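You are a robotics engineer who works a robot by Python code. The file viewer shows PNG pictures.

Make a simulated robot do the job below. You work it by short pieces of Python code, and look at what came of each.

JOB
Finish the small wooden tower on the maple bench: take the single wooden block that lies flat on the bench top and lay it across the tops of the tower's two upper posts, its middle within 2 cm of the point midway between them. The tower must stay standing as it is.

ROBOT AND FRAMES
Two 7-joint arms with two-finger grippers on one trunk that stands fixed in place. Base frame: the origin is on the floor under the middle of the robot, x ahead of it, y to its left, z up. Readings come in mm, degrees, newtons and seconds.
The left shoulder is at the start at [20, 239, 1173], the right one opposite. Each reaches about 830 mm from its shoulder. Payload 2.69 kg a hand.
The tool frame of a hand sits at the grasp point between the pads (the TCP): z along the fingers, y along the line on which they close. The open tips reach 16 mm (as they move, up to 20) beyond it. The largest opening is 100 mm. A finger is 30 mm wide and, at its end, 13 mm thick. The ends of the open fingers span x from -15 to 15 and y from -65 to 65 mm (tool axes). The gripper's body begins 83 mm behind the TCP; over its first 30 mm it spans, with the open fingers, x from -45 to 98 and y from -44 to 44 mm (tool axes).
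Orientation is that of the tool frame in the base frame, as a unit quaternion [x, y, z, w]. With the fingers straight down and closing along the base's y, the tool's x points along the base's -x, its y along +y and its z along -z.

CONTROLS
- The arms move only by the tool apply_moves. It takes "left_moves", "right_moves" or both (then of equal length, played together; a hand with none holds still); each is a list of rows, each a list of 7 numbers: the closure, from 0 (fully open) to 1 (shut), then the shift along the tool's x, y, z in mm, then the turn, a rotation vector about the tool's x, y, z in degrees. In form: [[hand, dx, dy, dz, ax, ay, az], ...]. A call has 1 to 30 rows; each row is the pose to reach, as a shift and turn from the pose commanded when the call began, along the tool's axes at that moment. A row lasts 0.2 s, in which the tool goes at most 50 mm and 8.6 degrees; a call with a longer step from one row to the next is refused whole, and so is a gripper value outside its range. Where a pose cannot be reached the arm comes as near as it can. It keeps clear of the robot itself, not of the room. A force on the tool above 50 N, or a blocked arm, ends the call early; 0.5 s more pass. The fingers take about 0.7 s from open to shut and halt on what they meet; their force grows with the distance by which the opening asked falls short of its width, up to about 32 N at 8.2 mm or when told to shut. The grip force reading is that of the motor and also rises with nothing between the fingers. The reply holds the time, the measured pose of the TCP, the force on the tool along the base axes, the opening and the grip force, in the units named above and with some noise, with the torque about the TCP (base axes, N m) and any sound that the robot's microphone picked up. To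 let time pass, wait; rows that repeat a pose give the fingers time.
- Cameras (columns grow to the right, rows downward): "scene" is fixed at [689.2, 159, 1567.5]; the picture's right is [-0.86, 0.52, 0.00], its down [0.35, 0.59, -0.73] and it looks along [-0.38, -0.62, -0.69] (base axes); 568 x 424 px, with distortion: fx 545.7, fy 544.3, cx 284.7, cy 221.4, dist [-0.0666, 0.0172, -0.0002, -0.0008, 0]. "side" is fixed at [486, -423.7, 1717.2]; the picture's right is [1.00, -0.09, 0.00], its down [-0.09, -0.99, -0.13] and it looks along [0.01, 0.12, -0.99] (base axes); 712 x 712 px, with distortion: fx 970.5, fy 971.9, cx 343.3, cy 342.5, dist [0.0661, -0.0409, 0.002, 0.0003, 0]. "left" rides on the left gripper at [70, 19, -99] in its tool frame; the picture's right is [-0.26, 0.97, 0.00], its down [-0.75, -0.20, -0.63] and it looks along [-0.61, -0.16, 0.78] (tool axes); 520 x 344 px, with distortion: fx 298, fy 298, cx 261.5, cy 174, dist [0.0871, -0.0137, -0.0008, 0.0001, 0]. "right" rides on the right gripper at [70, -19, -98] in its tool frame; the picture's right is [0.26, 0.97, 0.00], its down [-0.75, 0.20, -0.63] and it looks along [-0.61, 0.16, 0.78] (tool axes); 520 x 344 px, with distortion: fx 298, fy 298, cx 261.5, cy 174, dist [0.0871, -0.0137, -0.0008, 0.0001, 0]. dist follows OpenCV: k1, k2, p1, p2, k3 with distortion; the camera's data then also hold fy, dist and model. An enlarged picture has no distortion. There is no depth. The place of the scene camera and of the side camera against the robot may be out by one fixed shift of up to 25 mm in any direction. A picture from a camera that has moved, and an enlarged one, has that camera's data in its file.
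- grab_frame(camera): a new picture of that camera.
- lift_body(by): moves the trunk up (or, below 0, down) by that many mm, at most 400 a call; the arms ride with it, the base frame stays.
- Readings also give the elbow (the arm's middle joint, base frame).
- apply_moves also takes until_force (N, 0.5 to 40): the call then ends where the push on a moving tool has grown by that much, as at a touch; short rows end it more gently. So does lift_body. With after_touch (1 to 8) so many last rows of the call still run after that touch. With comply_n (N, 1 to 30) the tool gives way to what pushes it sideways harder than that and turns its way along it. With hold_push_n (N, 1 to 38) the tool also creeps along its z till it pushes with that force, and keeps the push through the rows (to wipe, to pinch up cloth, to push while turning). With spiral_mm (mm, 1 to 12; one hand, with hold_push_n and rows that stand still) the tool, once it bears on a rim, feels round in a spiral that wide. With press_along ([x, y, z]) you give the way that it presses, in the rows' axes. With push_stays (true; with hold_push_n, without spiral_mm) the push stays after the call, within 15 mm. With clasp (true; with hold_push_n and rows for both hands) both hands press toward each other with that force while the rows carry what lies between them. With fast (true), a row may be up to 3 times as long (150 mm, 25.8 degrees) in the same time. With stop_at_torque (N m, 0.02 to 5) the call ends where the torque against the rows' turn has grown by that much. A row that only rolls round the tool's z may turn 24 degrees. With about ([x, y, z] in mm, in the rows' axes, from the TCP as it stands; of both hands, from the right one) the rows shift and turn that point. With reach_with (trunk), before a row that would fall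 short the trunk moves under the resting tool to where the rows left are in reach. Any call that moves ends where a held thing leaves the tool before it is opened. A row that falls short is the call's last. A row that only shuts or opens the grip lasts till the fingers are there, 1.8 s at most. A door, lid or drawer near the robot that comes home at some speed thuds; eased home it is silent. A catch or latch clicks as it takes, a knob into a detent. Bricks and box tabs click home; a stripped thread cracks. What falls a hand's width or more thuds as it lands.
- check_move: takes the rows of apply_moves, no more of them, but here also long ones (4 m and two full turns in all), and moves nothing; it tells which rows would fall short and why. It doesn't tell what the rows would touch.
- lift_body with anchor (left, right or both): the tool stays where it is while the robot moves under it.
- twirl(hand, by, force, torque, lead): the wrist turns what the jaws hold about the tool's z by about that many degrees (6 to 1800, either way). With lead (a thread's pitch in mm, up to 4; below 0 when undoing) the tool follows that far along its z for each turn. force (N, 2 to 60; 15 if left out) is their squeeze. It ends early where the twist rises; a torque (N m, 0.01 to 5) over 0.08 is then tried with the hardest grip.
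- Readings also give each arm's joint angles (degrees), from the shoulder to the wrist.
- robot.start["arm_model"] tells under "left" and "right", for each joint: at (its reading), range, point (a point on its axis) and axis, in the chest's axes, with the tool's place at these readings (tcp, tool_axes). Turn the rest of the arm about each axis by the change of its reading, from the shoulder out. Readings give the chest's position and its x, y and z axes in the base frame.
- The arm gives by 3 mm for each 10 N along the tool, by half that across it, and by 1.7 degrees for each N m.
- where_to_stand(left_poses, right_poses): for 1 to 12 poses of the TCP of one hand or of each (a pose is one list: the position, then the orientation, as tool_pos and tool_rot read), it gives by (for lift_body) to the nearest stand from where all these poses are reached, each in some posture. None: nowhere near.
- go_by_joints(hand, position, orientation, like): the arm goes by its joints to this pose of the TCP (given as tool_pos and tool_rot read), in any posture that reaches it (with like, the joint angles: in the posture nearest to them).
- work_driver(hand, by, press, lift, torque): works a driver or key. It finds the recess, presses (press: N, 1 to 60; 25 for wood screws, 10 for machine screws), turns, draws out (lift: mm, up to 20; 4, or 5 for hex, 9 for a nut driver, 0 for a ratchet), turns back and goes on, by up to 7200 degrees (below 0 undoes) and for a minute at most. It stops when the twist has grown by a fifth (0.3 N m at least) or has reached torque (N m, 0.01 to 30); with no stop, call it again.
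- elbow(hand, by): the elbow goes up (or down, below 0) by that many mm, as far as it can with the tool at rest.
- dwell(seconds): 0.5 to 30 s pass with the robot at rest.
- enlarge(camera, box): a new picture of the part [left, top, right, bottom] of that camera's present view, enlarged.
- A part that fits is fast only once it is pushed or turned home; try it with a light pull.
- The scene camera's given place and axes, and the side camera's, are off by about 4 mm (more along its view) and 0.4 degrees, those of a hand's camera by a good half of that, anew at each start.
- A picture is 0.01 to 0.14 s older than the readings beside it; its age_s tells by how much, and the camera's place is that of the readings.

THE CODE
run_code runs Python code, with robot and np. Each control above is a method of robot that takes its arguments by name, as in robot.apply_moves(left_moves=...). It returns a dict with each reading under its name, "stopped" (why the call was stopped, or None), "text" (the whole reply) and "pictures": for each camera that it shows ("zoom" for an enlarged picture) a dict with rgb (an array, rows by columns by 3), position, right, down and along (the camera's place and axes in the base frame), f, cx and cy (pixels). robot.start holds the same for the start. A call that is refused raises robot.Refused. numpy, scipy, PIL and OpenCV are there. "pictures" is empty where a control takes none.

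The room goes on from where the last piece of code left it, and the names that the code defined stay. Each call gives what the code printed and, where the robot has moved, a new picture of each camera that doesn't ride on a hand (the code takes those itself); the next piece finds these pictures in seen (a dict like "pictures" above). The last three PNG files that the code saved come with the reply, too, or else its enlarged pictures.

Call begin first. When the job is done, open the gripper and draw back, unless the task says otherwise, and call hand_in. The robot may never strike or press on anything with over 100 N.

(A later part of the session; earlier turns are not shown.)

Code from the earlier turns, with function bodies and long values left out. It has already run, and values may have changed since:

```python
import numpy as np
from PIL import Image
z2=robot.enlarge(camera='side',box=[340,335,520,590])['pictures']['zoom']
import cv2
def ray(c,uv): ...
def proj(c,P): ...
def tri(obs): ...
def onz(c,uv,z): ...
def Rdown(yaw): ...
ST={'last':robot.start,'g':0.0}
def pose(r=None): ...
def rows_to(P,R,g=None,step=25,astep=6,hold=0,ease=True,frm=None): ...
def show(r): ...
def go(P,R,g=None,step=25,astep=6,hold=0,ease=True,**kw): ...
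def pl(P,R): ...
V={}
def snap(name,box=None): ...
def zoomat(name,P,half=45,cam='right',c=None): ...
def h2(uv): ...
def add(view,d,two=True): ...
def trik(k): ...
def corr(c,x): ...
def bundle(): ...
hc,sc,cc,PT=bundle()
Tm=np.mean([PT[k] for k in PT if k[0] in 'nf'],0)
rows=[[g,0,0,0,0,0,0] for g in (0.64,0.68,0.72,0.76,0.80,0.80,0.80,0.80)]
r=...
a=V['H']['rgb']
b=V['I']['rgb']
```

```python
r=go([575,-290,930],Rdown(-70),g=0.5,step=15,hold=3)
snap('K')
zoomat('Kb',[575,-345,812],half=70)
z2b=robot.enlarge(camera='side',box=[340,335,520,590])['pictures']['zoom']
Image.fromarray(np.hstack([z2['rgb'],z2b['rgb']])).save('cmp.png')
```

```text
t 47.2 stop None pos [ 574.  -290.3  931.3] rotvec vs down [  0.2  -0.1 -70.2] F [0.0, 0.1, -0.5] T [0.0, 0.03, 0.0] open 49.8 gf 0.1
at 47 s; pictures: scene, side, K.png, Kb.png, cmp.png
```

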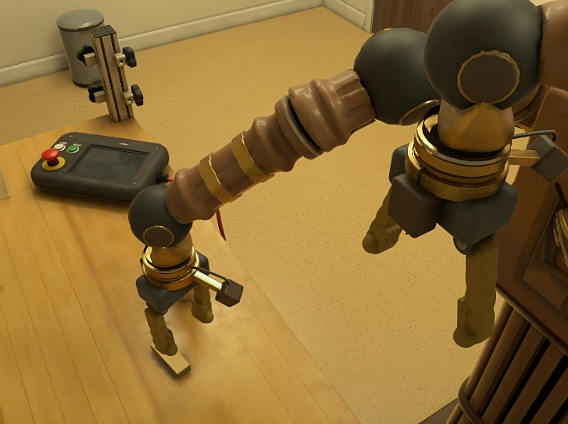

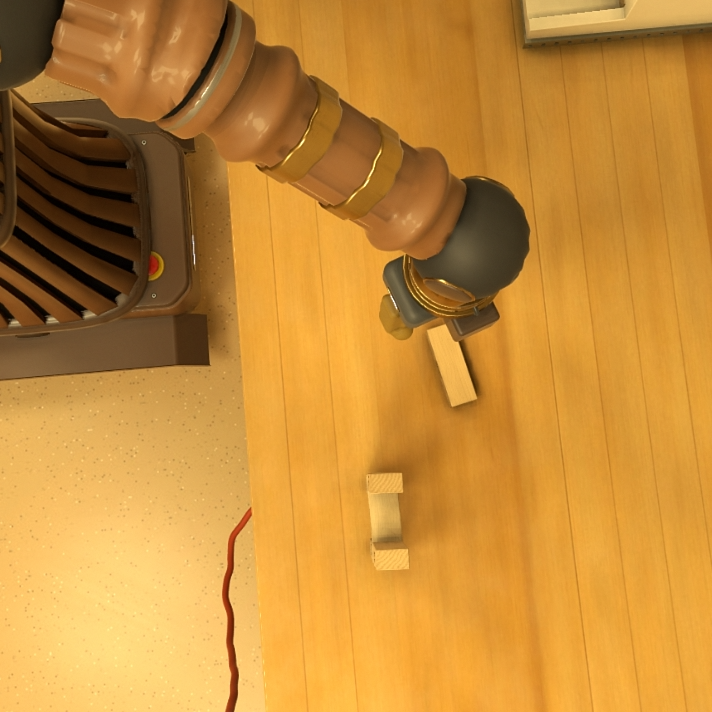

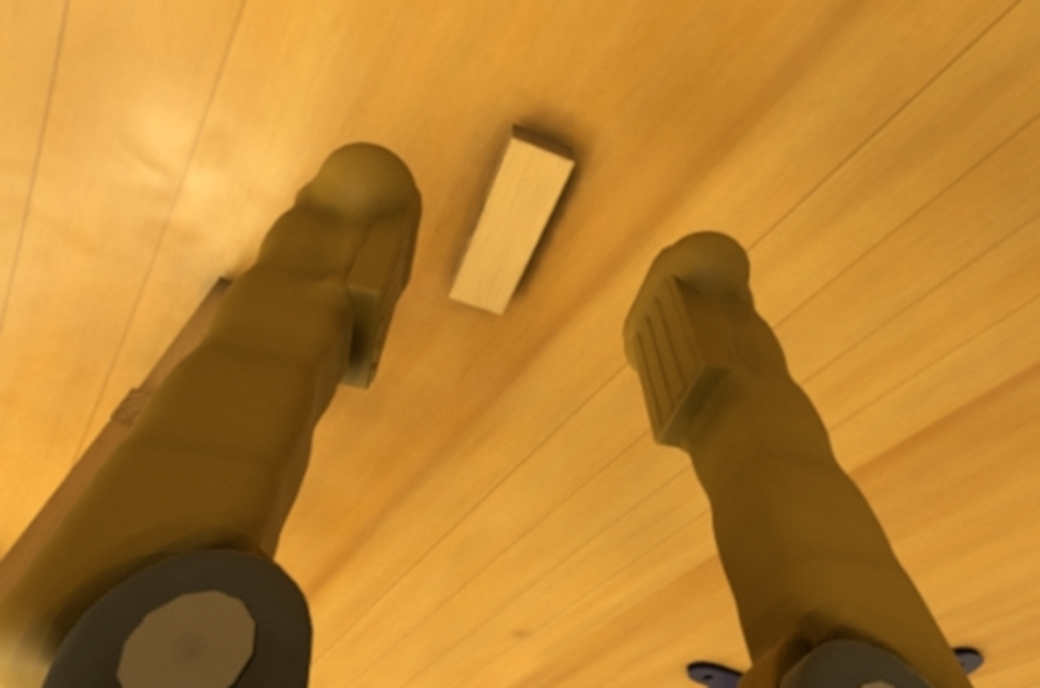

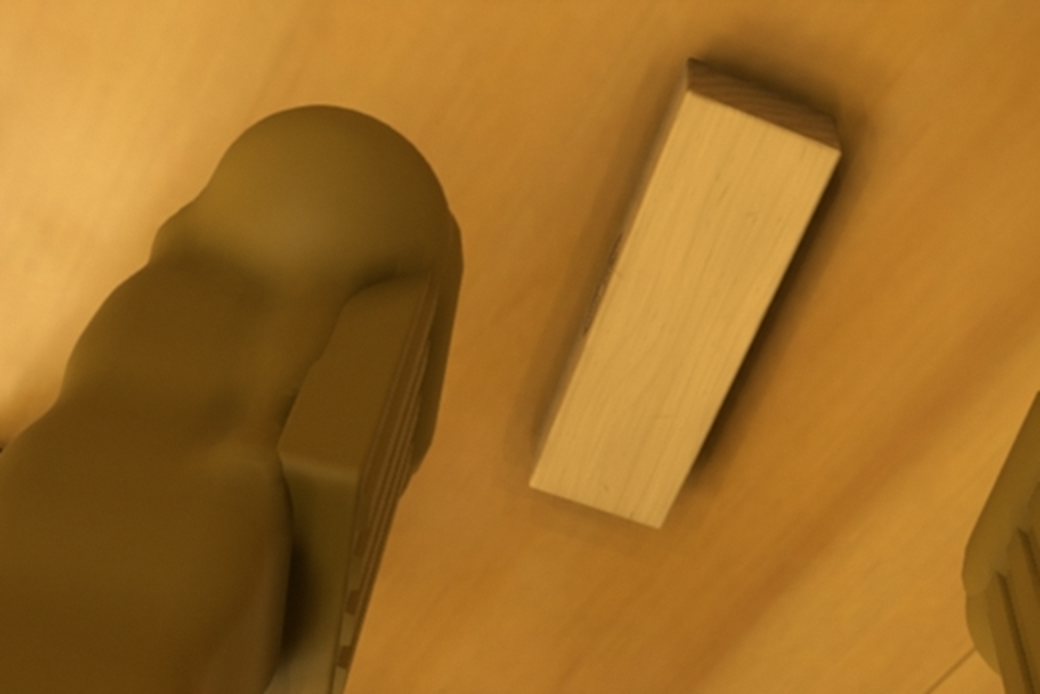

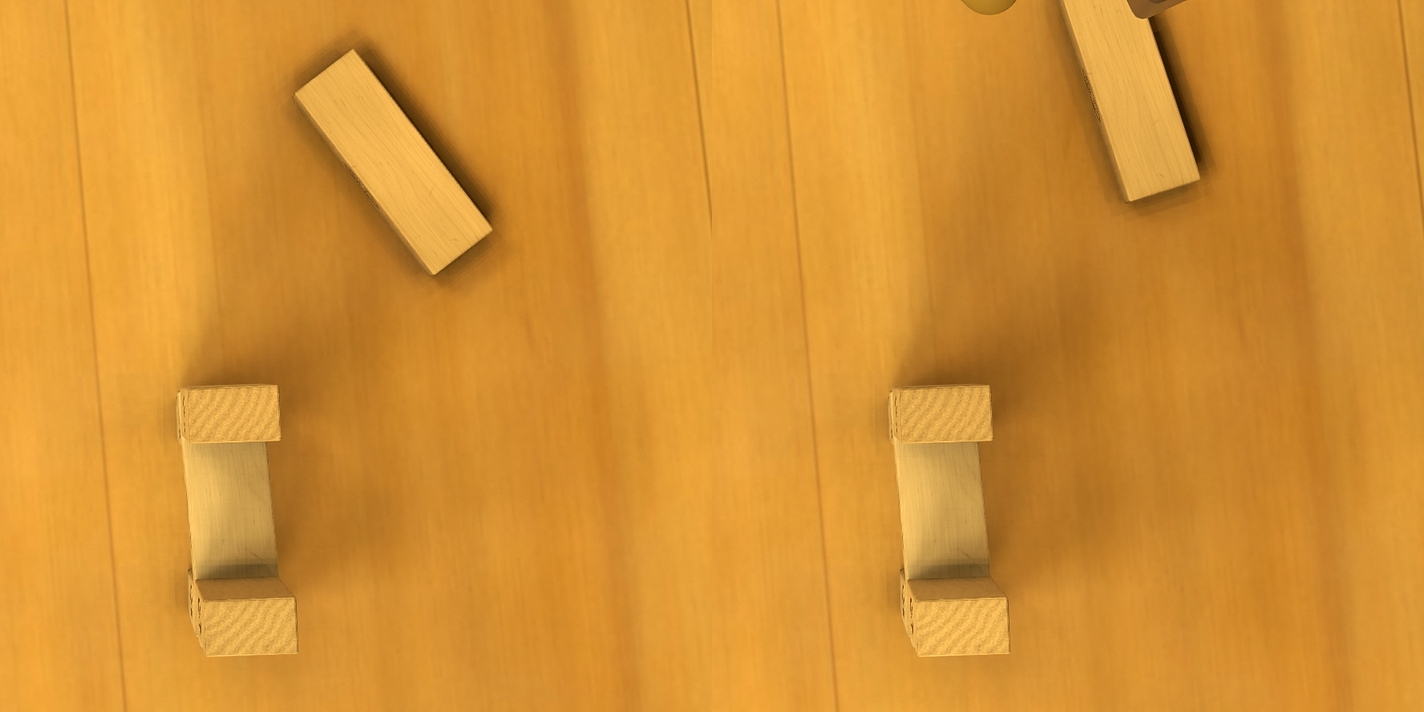

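```python
def quad(view,pts,z):
    c=corr(V[view],hc);Q=np.array([onz(c,h2(p),z) for p in pts]) # order d,a,b,c
    d=Q[2]+Q[3]-Q[0]-Q[1];w=Q[1]+Q[2]-Q[0]-Q[3]
    print(Q,'mid',Q.mean(0),'ang',np.degrees(np.arctan2(d[1],d[0])),'L',np.linalg.norm(d)/2,'W',np.linalg.norm(w)/2)
    return Q.mean(0),np.degrees(np.arctan2(d[1],d[0]))
B2,y2=quad('Kb',[(688,90),(841,151),(660,528),(529,485)],814.8)
print([onz(corr(z2b,sc),p,814.8) for p in ((1199-712,180),(1129-712,202))])
r=go([B2[0],B2[1],880],Rdown(y2),g=0.6,step=12,hold=1)
r=go([B2[0],B2[1],828],Rdown(y2),g=0.6,step=10,hold=3)
r=go([B2[0],B2[1],812],Rdown(y2),g=0.6,step=0.6,ease=False,until_force=3)
r=robot.dwell(seconds=0.6);ST['last']=r;show(r);print(r['right_mean force'])
snap('L')
```

```text
[[ 573.7 -297.5  814.8]
 [ 597.6 -292.   814.8]
 [ 613.6 -365.1  814.8]
 [ 589.7 -370.4  814.8]] mid [ 593.6 -331.2  814.8] ang -77.66578693948476 L 74.70120863178886 W 24.46679345417222
[array([ 613.8, -366.6,  814.8]), array([ 590.2, -371.7,  814.8])]
t 49.4 stop None pos [ 593.1 -331.6  881.4] rotvec vs down [ -0.4   0.1 -77.2] F [-0.3, -0.1, -0.3] T [-0.03, 0.01, -0.05] open 39.4 gf 0.1
t 51.9 stop None pos [ 593.4 -331.4  826.6] rotvec vs down [  0.1  -0.1 -77.7] F [1.3, 0.2, 0.5] T [-0.03, -0.06, 0.0] open 39.4 gf 0.1
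t 55.6 stop stopped in row 16 (right hand): the force on the tool changed by as much as was asked; the commanded pose now lies on the row's line, as far along as the tool got pos [ 595.6 -330.6  819.8] rotvec vs down [  0.   -0.1 -77.7] F [-0.2, 0.4, 0.2] T [0.0, 0.01, -0.02] open 39.4 gf 0.1
t 56.2 stop None pos [ 595.7 -330.7  819.8] rotvec vs down [  0.1  -0.1 -77.7] F [-0.2, 0.5, 0.6] T [0.0, -0.01, -0.03] open 39.4 gf 0.1
[0.09, -0.05, 0.44]
at 56 s; pictures: scene, side, L.png
```

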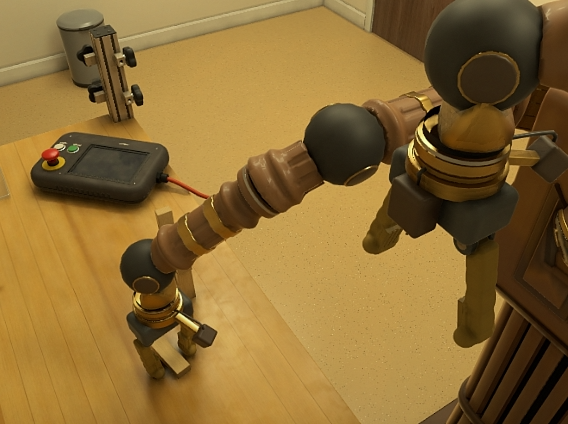

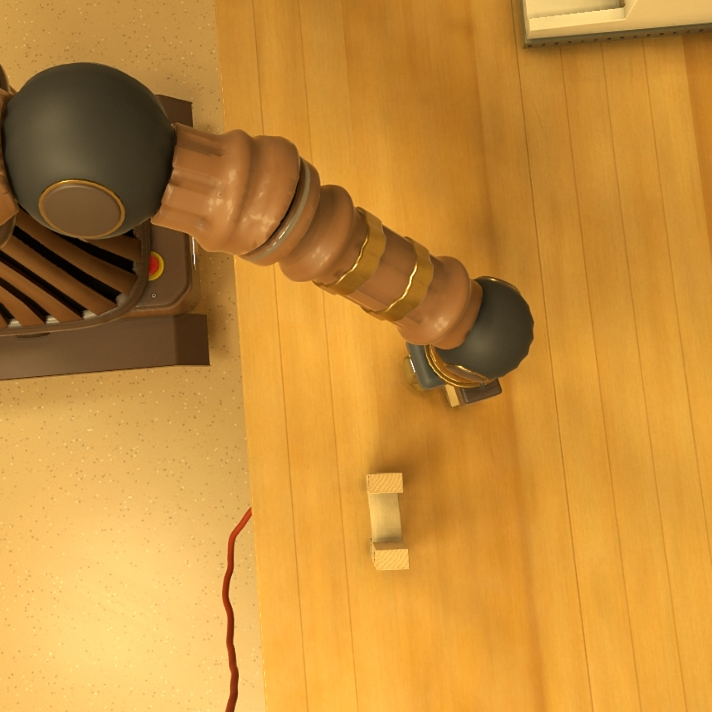

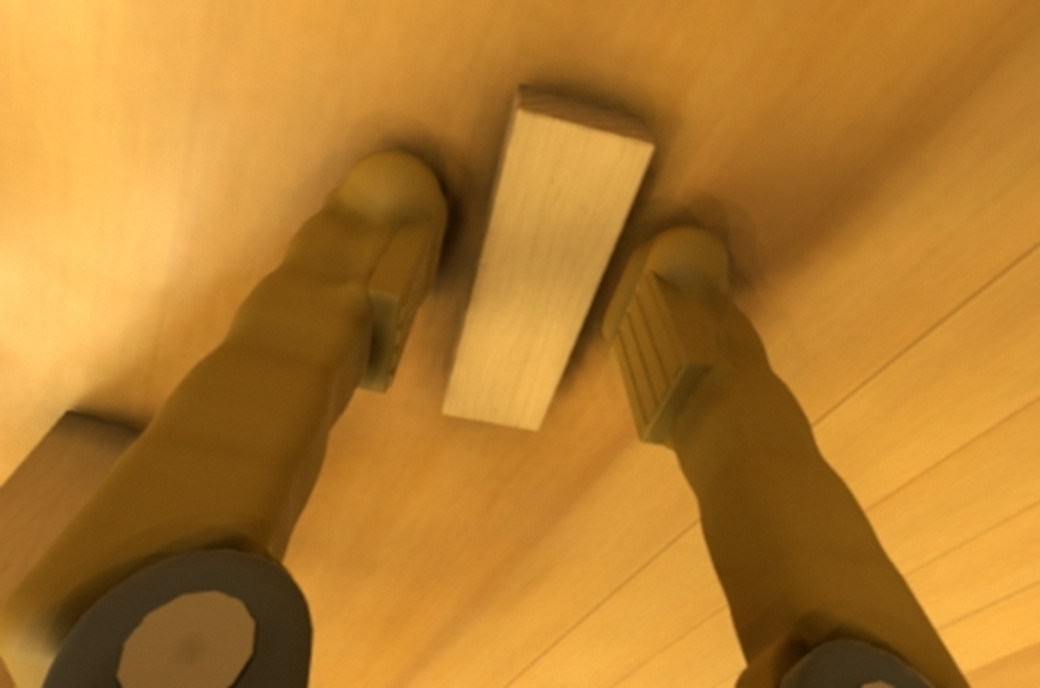

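```python
def intool(view,pts,z,r=None):
    m,a=quad(view,pts,z);p,R=pose(r);print('in tool',R.inv().apply(m-p))
intool('L',[(519,108),(654,145),(539,431),(443,413)],814.8)
rows=[[g,0,0,0,0,0,0] for g in (0.64,0.68,0.72,0.76,0.80,0.84,0.84,0.84,0.84)]
r=robot.apply_moves(right_moves=rows);ST['last']=r;ST['g']=0.84;show(r);print(r['right_mean force'])
Pgrip,Rgrip=pose();rgrip=r
snap('M')
r=go([Pgrip[0],Pgrip[1],832],Rdown(y2),step=3,hold=2)
snap('N')
r=robot.dwell(seconds=4);ST['last']=r;show(r);print(r['right_mean force'])
g=0.84
rows=[[g,0,0,dz,0,0,0] for dz in (-3,-12,-20,-12,-3,0,0,-10,-20,-10,0,0,0)]
r=robot.apply_moves(right_moves=rows);ST['last']=r;show(r)
snap('O')
Image.fromarray(np.hstack([V[k]['rgb'][20:240,190:350] for k in 'MNO'])).resize((1440,660),Image.LANCZOS).save('cmp.png')
```

```text
[[ 573.5 -296.8  814.8]
 [ 597.3 -291.7  814.8]
 [ 613.9 -364.8  814.8]
 [ 589.8 -369.9  814.8]] mid [ 593.6 -330.8  814.8] ang -77.30882248702504 L 74.97838869097016 W 24.448065158640762
in tool [ 0.3 -2.1  5. ]
t 58.9 stop None pos [ 596.  -330.4  820.1] rotvec vs down [  0.   -0.2 -77.5] F [-0.2, 0.1, -0.2] T [0.03, -0.01, 0.0] open 24.7 gf 30.6
[-0.13, 0.0, -0.05]
t 60.6 stop None pos [ 593.7 -329.8  832.1] rotvec vs down [  0.2   0.5 -78.1] F [0.3, 0.4, -0.9] T [0.0, -0.02, -0.04] open 24.7 gf 30.4
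t 64.6 stop None pos [ 593.9 -331.5  831.5] rotvec vs down [  0.2   0.4 -78.1] F [-0.8, -0.2, 0.1] T [0.0, -0.01, -0.03] open 24.7 gf 30.4
[-0.04, 0.0, -0.16]
t 67.3 stop None pos [ 594.3 -329.8  832.6] rotvec vs down [  0.    0.5 -78. ] F [0.0, 0.1, -0.4] T [0.03, 0.0, 0.0] open 24.7 gf 30.3
at 67 s; pictures: scene, side, N.png, O.png, cmp.png
```

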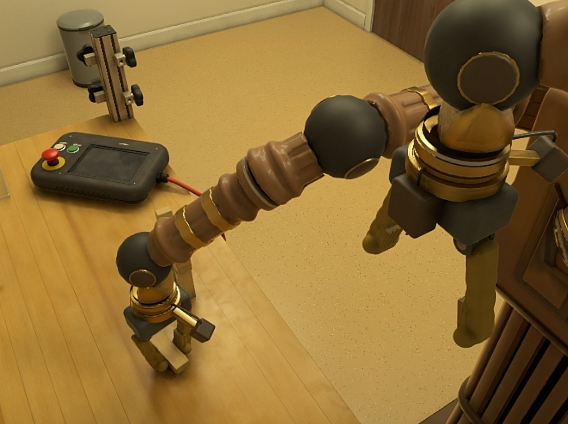

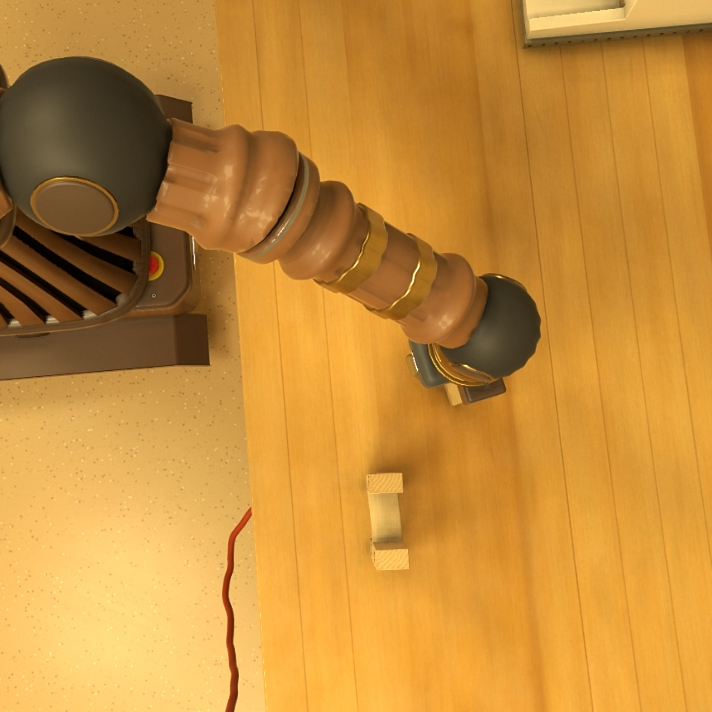

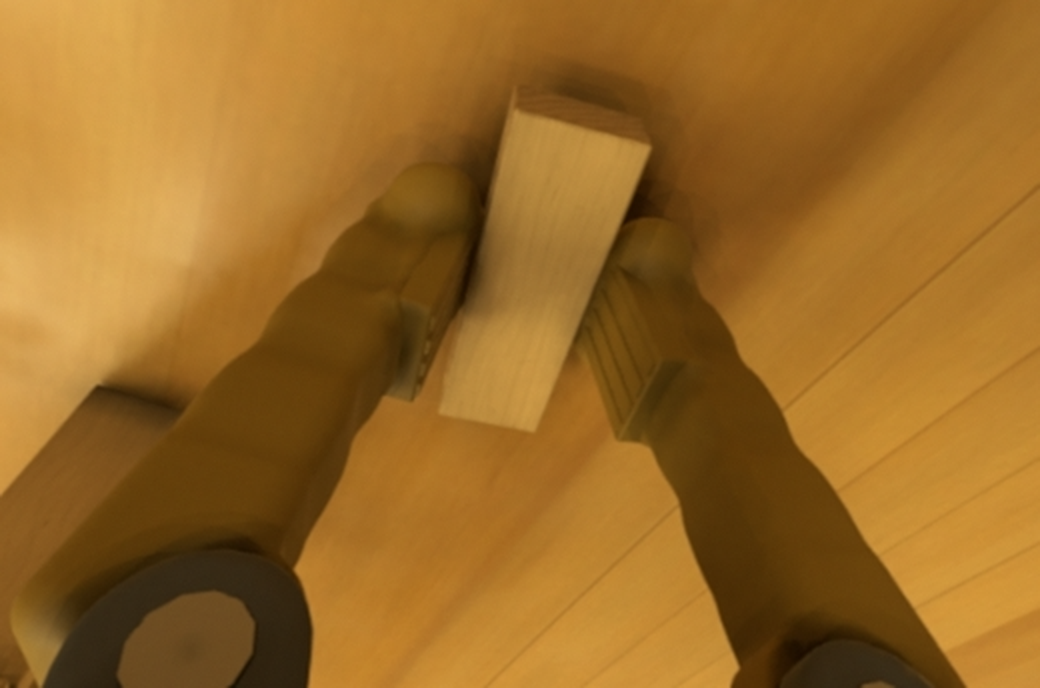

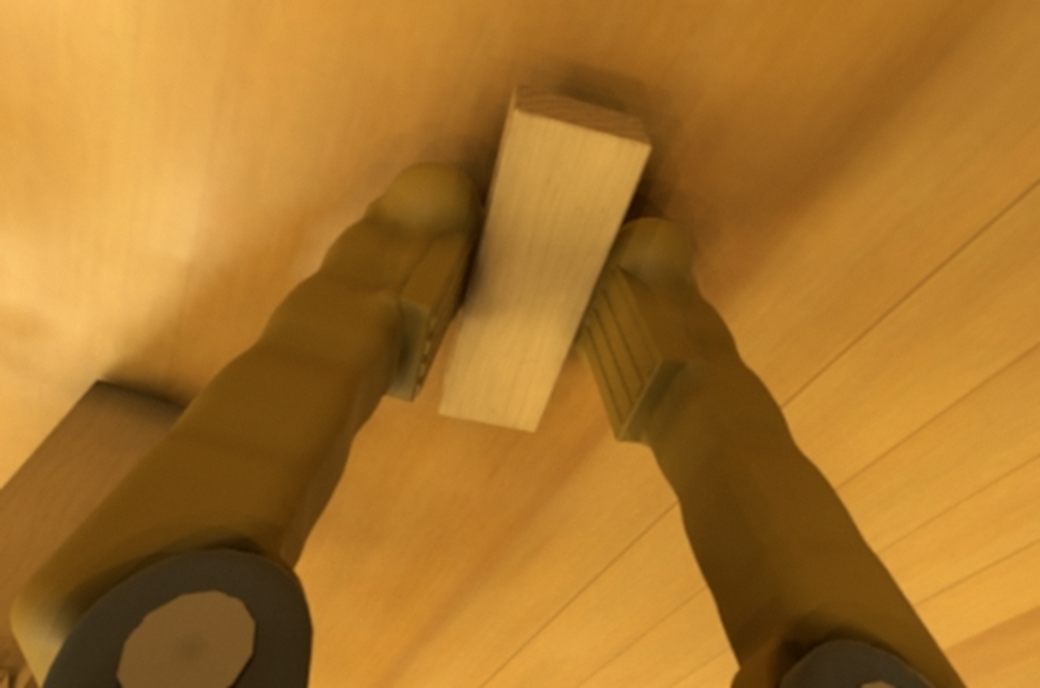

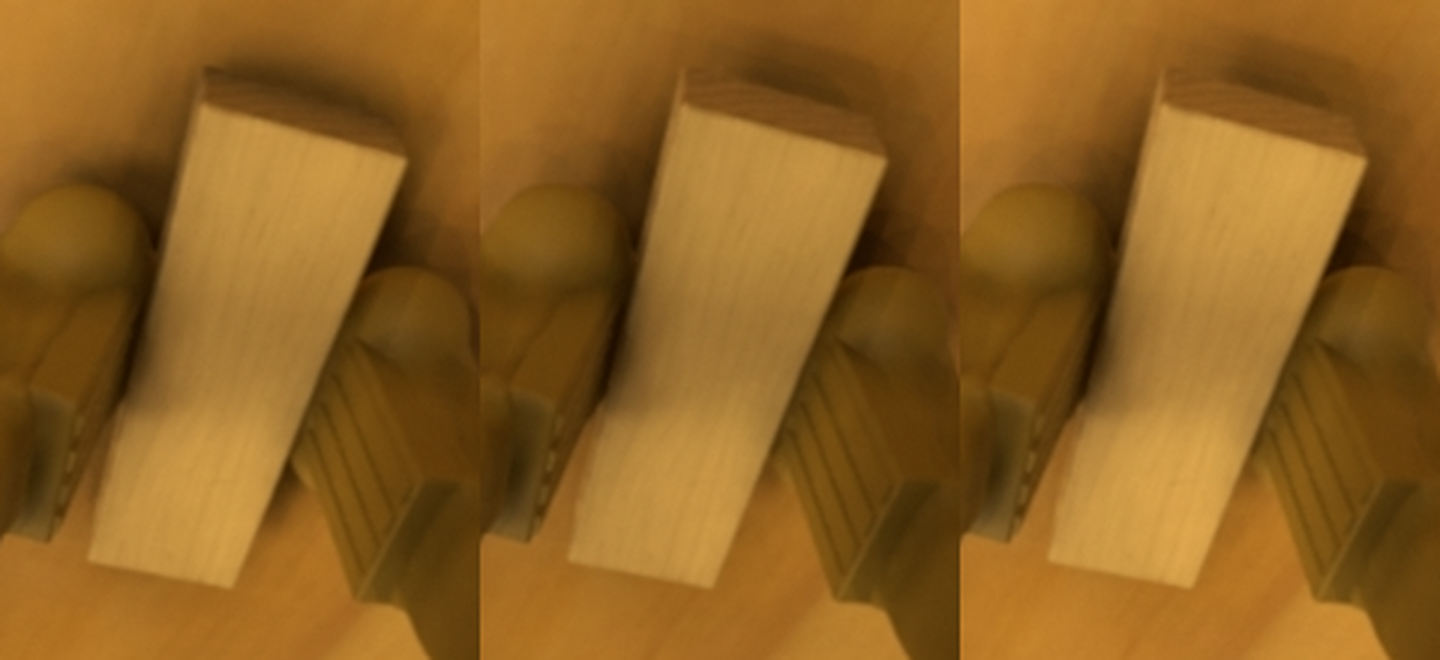

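```python
def shift(a,b):
    A=cv2.cvtColor(V[a]['rgb'],cv2.COLOR_RGB2GRAY).astype(np.float32);B=cv2.cvtColor(V[b]['rgb'],cv2.COLOR_RGB2GRAY).astype(np.float32)
    return float(np.abs(A[70:190,245:290]/A[70:190,245:290].mean()-B[70:190,245:290]/B[70:190,245:290].mean()).mean())
for i,(z,yw) in enumerate(((880,-82),(940,-87),(1005,-91))):
    r=go([594,-331,z],Rdown(yw),step=6,hold=2)
    snap('P%d'%i)
    if r['stopped'] or r['right_opening']<23: break
Image.fromarray(np.hstack([V[k]['rgb'][20:240,190:350] for k in ('O','P0','P%d'%i)])).resize((1440,660),Image.LANCZOS).save('cmp.png')
```

```text
t 70.2 stop None pos [ 593.9 -332.1  879.7] rotvec vs down [  0.3   0.  -82.1] F [-0.5, 0.2, 0.5] T [0.0, 0.01, 0.0] open 24.7 gf 30.3
t 74.1 stop None pos [ 593.9 -329.5  940.2] rotvec vs down [  0.1   0.  -86.8] F [0.0, -0.4, -1.1] T [0.03, 0.02, 0.0] open 24.7 gf 30.5
t 78.0 stop None pos [ 594.4 -329.9 1004.6] rotvec vs down [ -0.1   0.  -91. ] F [0.0, 0.5, 0.3] T [-0.02, -0.02, 0.01] open 24.7 gf 30.6
at 78 s; pictures: scene, side, P1.png, P2.png, cmp.png
```

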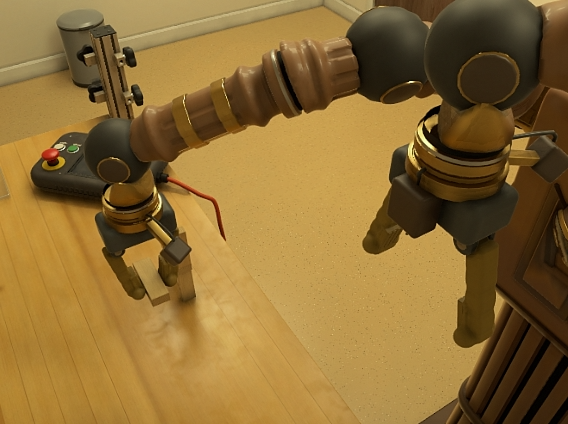

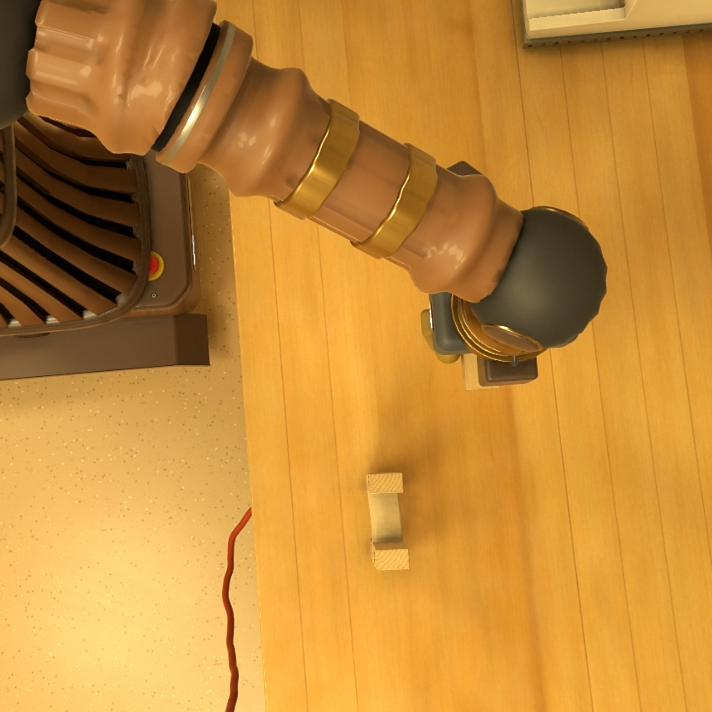

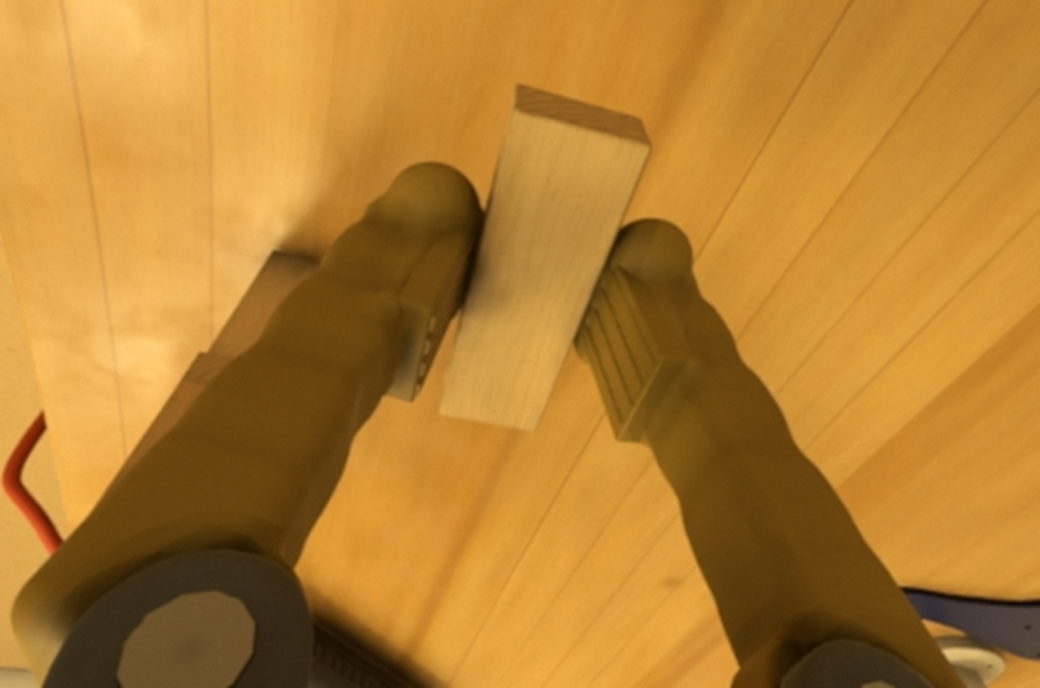

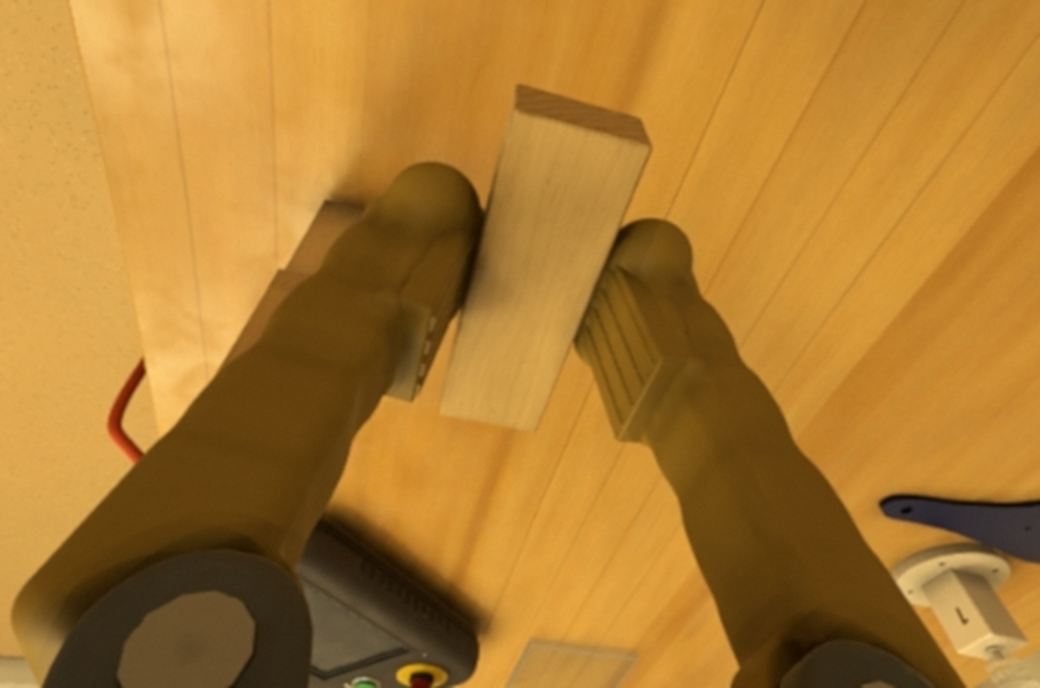

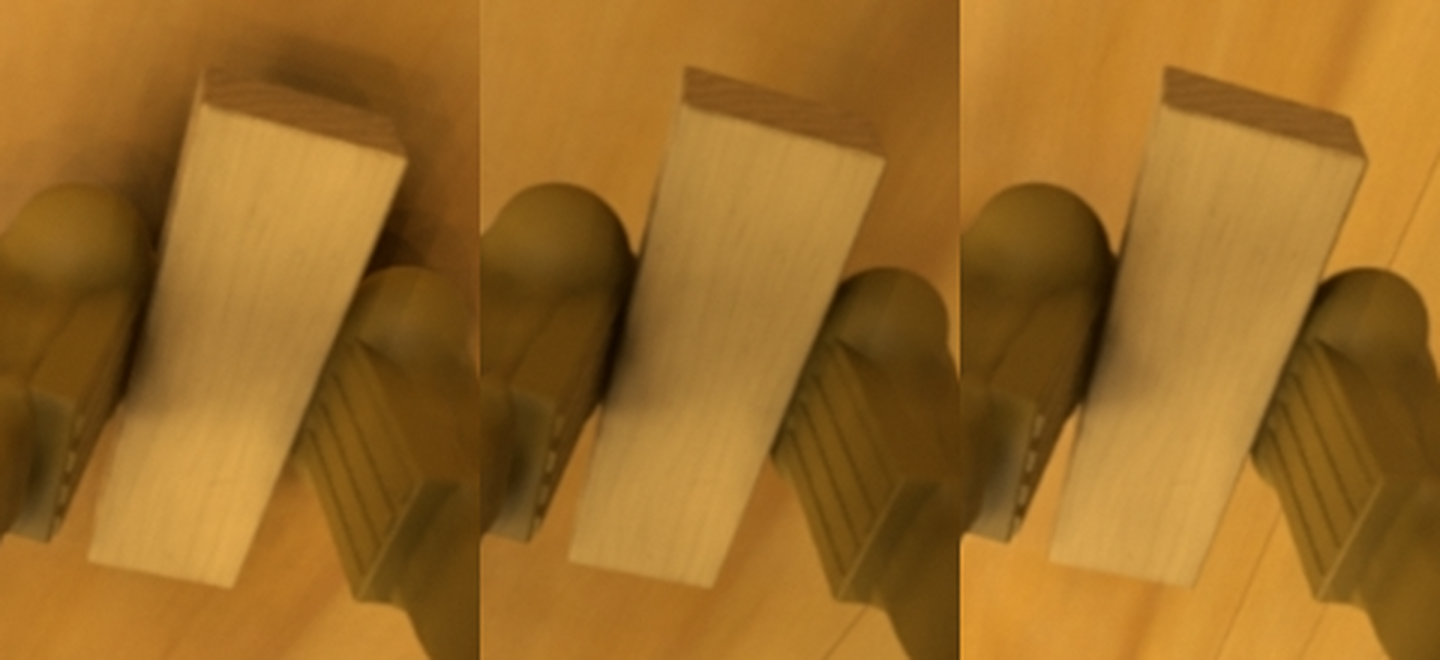

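```python
intool('M',[(516,108),(651,145),(536,431),(440,413)],814.8,rgrip)
r=go([520.3,-460.5,1005],Rdown(-91),step=9,hold=3)
print(r['right_joint angles'])
snap('Q')
p,R=pose()
zoomat('Qb',[518,-440,965],half=90)
zoomat('Qs',[518,-460,960],half=40,cam='scene',c=corr(seen['scene'],cc))
```

```text
[[ 573.3 -296.9  814.8]
 [ 597.1 -291.6  814.8]
 [ 613.8 -365.1  814.8]
 [ 589.7 -370.2  814.8]] mid [ 593.5 -331.   814.8] ang -77.34837522988028 L 75.25834949698626 W 24.483468869516084
in tool [ 0.  -2.6  5.3]
t 83.9 stop None pos [ 519.7 -460.2 1004. ] rotvec vs down [  0.   -0.5 -91. ] F [0.3, 0.4, -0.6] T [0.0, -0.01, 0.02] open 24.7 gf 30.1
[126.2, 4.7, -37.1, 74.9, 31.9, -59.1, 46.7]
at 84 s; pictures: scene, side, Q.png, Qb.png, Qs.png
```

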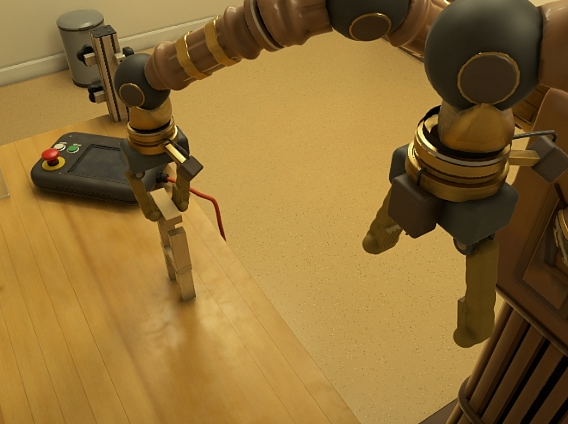

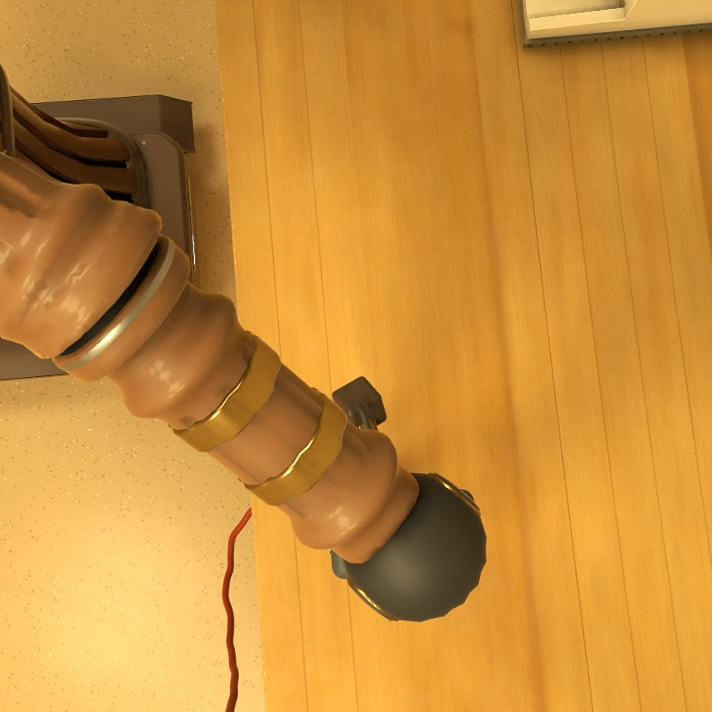

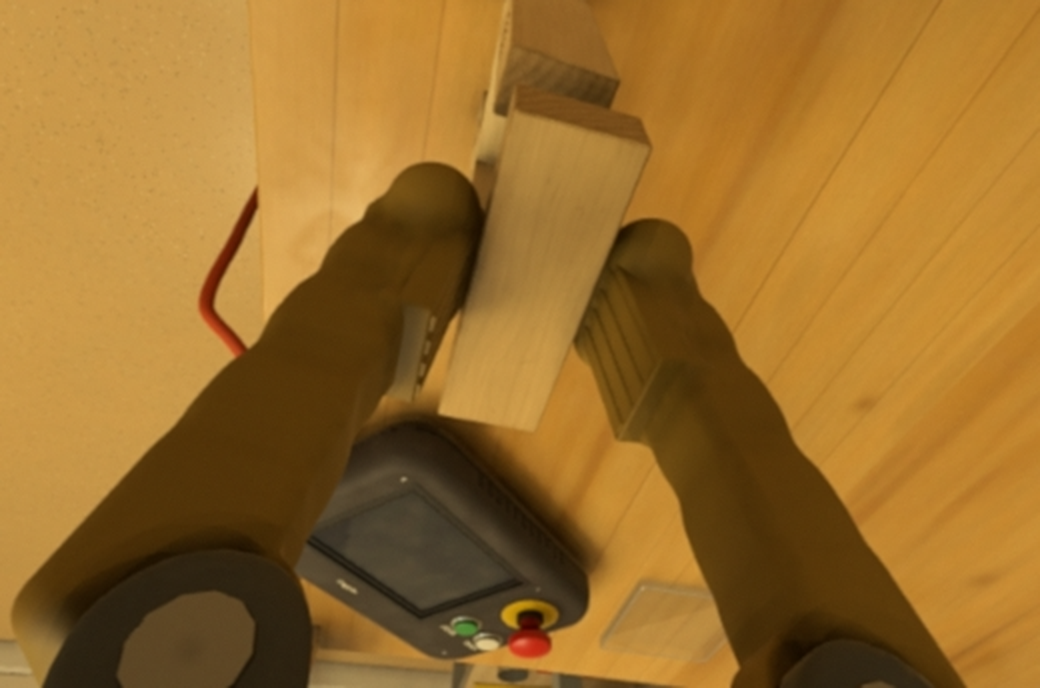

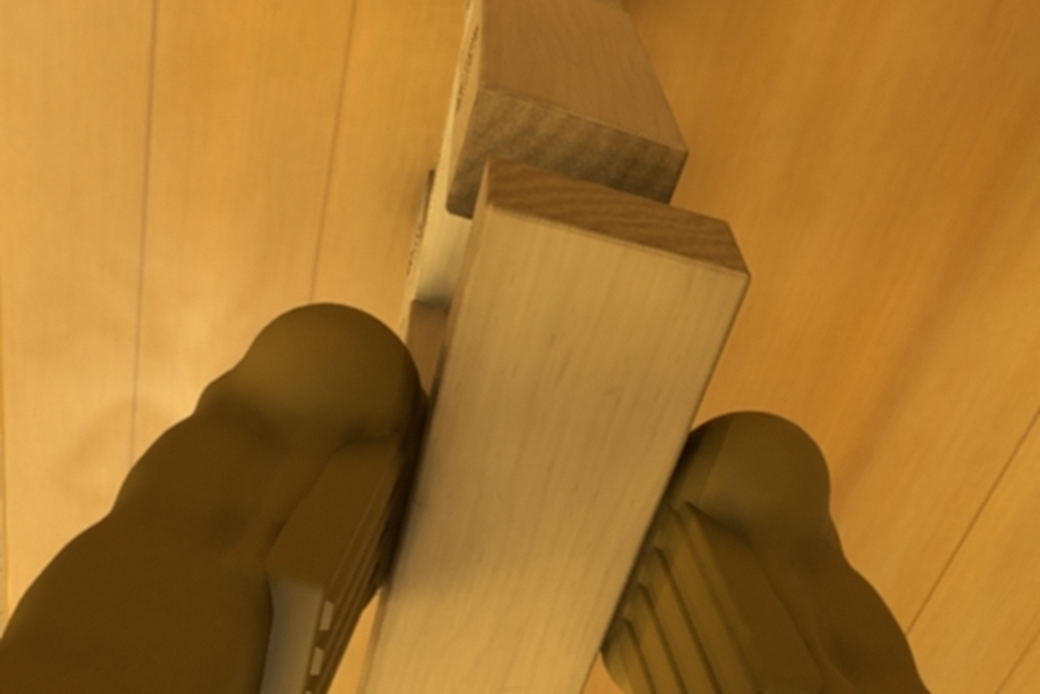

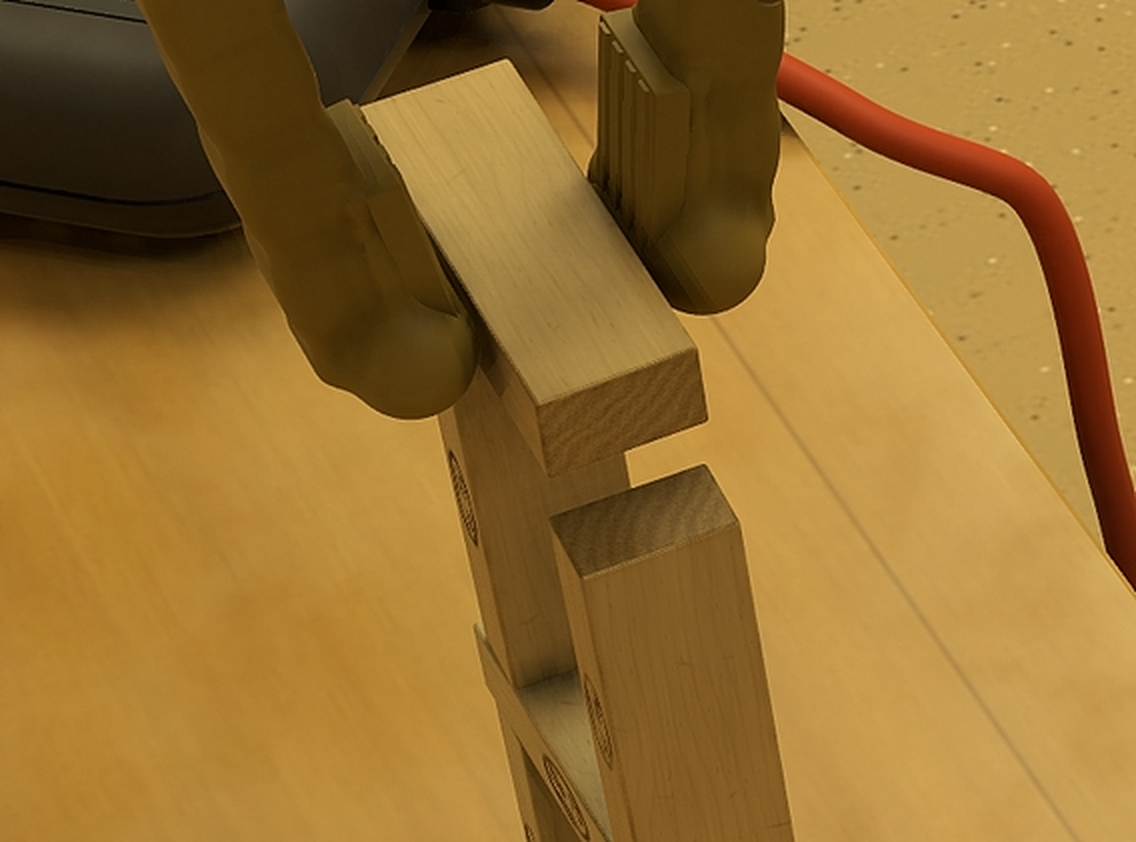

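```python
np.set_printoptions(precision=2)
def rel(hv,sv,H,Sx):
    ch=corr(V[hv],hc);cs=corr(V[sv],cc);out={}
    for k in H:
        P,e=tri([(ch,h2(H[k])),(cs,h2(Sx[k]))]);out[k]=P;print(k,P,e)
    return out
o=rel('Qb','Qs',dict(d=(487,204),a=(749,275),d0=(490,156),a0=(727,221),n1=(484,86),n2=(688,152),n4=(447,208)),
      dict(d=(697,348),a=(537,405),d0=(707,420),a0=(549,477),n1=(740,521),n2=(583,578),n4=(706,464)))
print('block near bottom edge - post near top edge',(o['d0']+o['a0']-o['n1']-o['n2'])/2)
cs=corr(V['Qs'],cc)
ztop=1004-5.3
Q=np.array([onz(cs,h2(p),ztop) for p in ((697,348),(537,405),(361,106),(508,59))]);print(Q,Q.mean(0))
print(np.array([onz(cs,h2(p),964.15) for p in ((740,521),(583,578),(550,518),(706,464))]))
print(Tm)
```

```text
d [ 507.96 -424.09 1000.19] [0.6, 0.6]
a [ 532.29 -424.53 1000.26] [0.6, 0.6]
d0 [ 508.25 -424.08  986.22] [0.7, 0.7]
a0 [ 532.55 -424.47  986.29] [0.7, 0.7]
n1 [ 506.84 -422.5   966.47] [0.4, 0.4]
n2 [ 530.93 -423.94  965.66] [0.6, 0.6]
n4 [ 505.96 -436.38  966.23] [0.7, 0.7]
block near bottom edge - post near top edge [ 1.52 -1.06 20.19]
[[ 507.99 -426.11  998.7 ]
 [ 532.2  -426.77  998.7 ]
 [ 529.83 -502.31  998.7 ]
 [ 506.72 -501.26  998.7 ]] [ 519.19 -464.11  998.7 ]
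[[ 506.49 -425.07  964.15]
 [ 530.94 -425.92  964.15]
 [ 530.27 -440.21  964.15]
 [ 505.93 -438.98  964.15]]
[ 517.93 -460.17  964.14]
at 84 s; pictures: none, as the robot has not moved
```

```python
r=go([518.3,-457.4,991],Rdown(-91),step=2,hold=3)
for i in range(6):
    r=robot.dwell(seconds=0.5);ST['last']=r;show(r)
sc_box=None
def both(n):
    zoomat(n+'b',[518,-432,968],half=50)
    zoomat(n+'s',[518,-455,968],half=36,cam='scene',c=corr(robot.start['pictures']['scene'],cc))
both('R')
```

```text
t 86.8 stop None pos [ 517.5 -460.5  993.6] rotvec vs down [ -0.26   0.26 -90.97] F [-0.3, 0.8, -0.1] T [0.04, -0.01, 0.01] open 24.7 gf 30.5
t 87.3 stop None pos [ 517.5 -460.5  993.6] rotvec vs down [ -0.26   0.26 -90.97] F [-0.1, -0.6, -0.6] T [0.0, 0.03, -0.01] open 24.7 gf 31.1
t 87.8 stop None pos [ 517.5 -460.5  993.6] rotvec vs down [ -0.26   0.26 -90.97] F [0.3, -0.1, 0.0] T [-0.03, -0.01, 0.0] open 24.7 gf 30.5
t 88.3 stop None pos [ 517.5 -460.5  993.6] rotvec vs down [ -0.26   0.26 -90.97] F [-0.8, 0.0, 0.2] T [-0.03, -0.02, -0.01] open 24.7 gf 30.5
t 88.8 stop None pos [ 517.5 -460.5  993.6] rotvec vs down [ -0.26   0.26 -90.97] F [-0.2, 0.2, -0.8] T [-0.02, 0.0, -0.01] open 24.7 gf 30.7
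t 89.4 stop None pos [ 517.5 -460.5  993.6] rotvec vs down [ -0.26   0.26 -90.97] F [0.1, -0.1, 0.3] T [-0.02, -0.04, 0.0] open 24.7 gf 30.8
t 89.9 stop None pos [ 517.5 -460.5  993.6] rotvec vs down [ -0.26   0.26 -90.97] F [-0.9, 0.1, 0.7] T [-0.04, 0.01, -0.01] open 24.7 gf 30.9
at 90 s; pictures: scene, side, Rb.png, Rs.png
```

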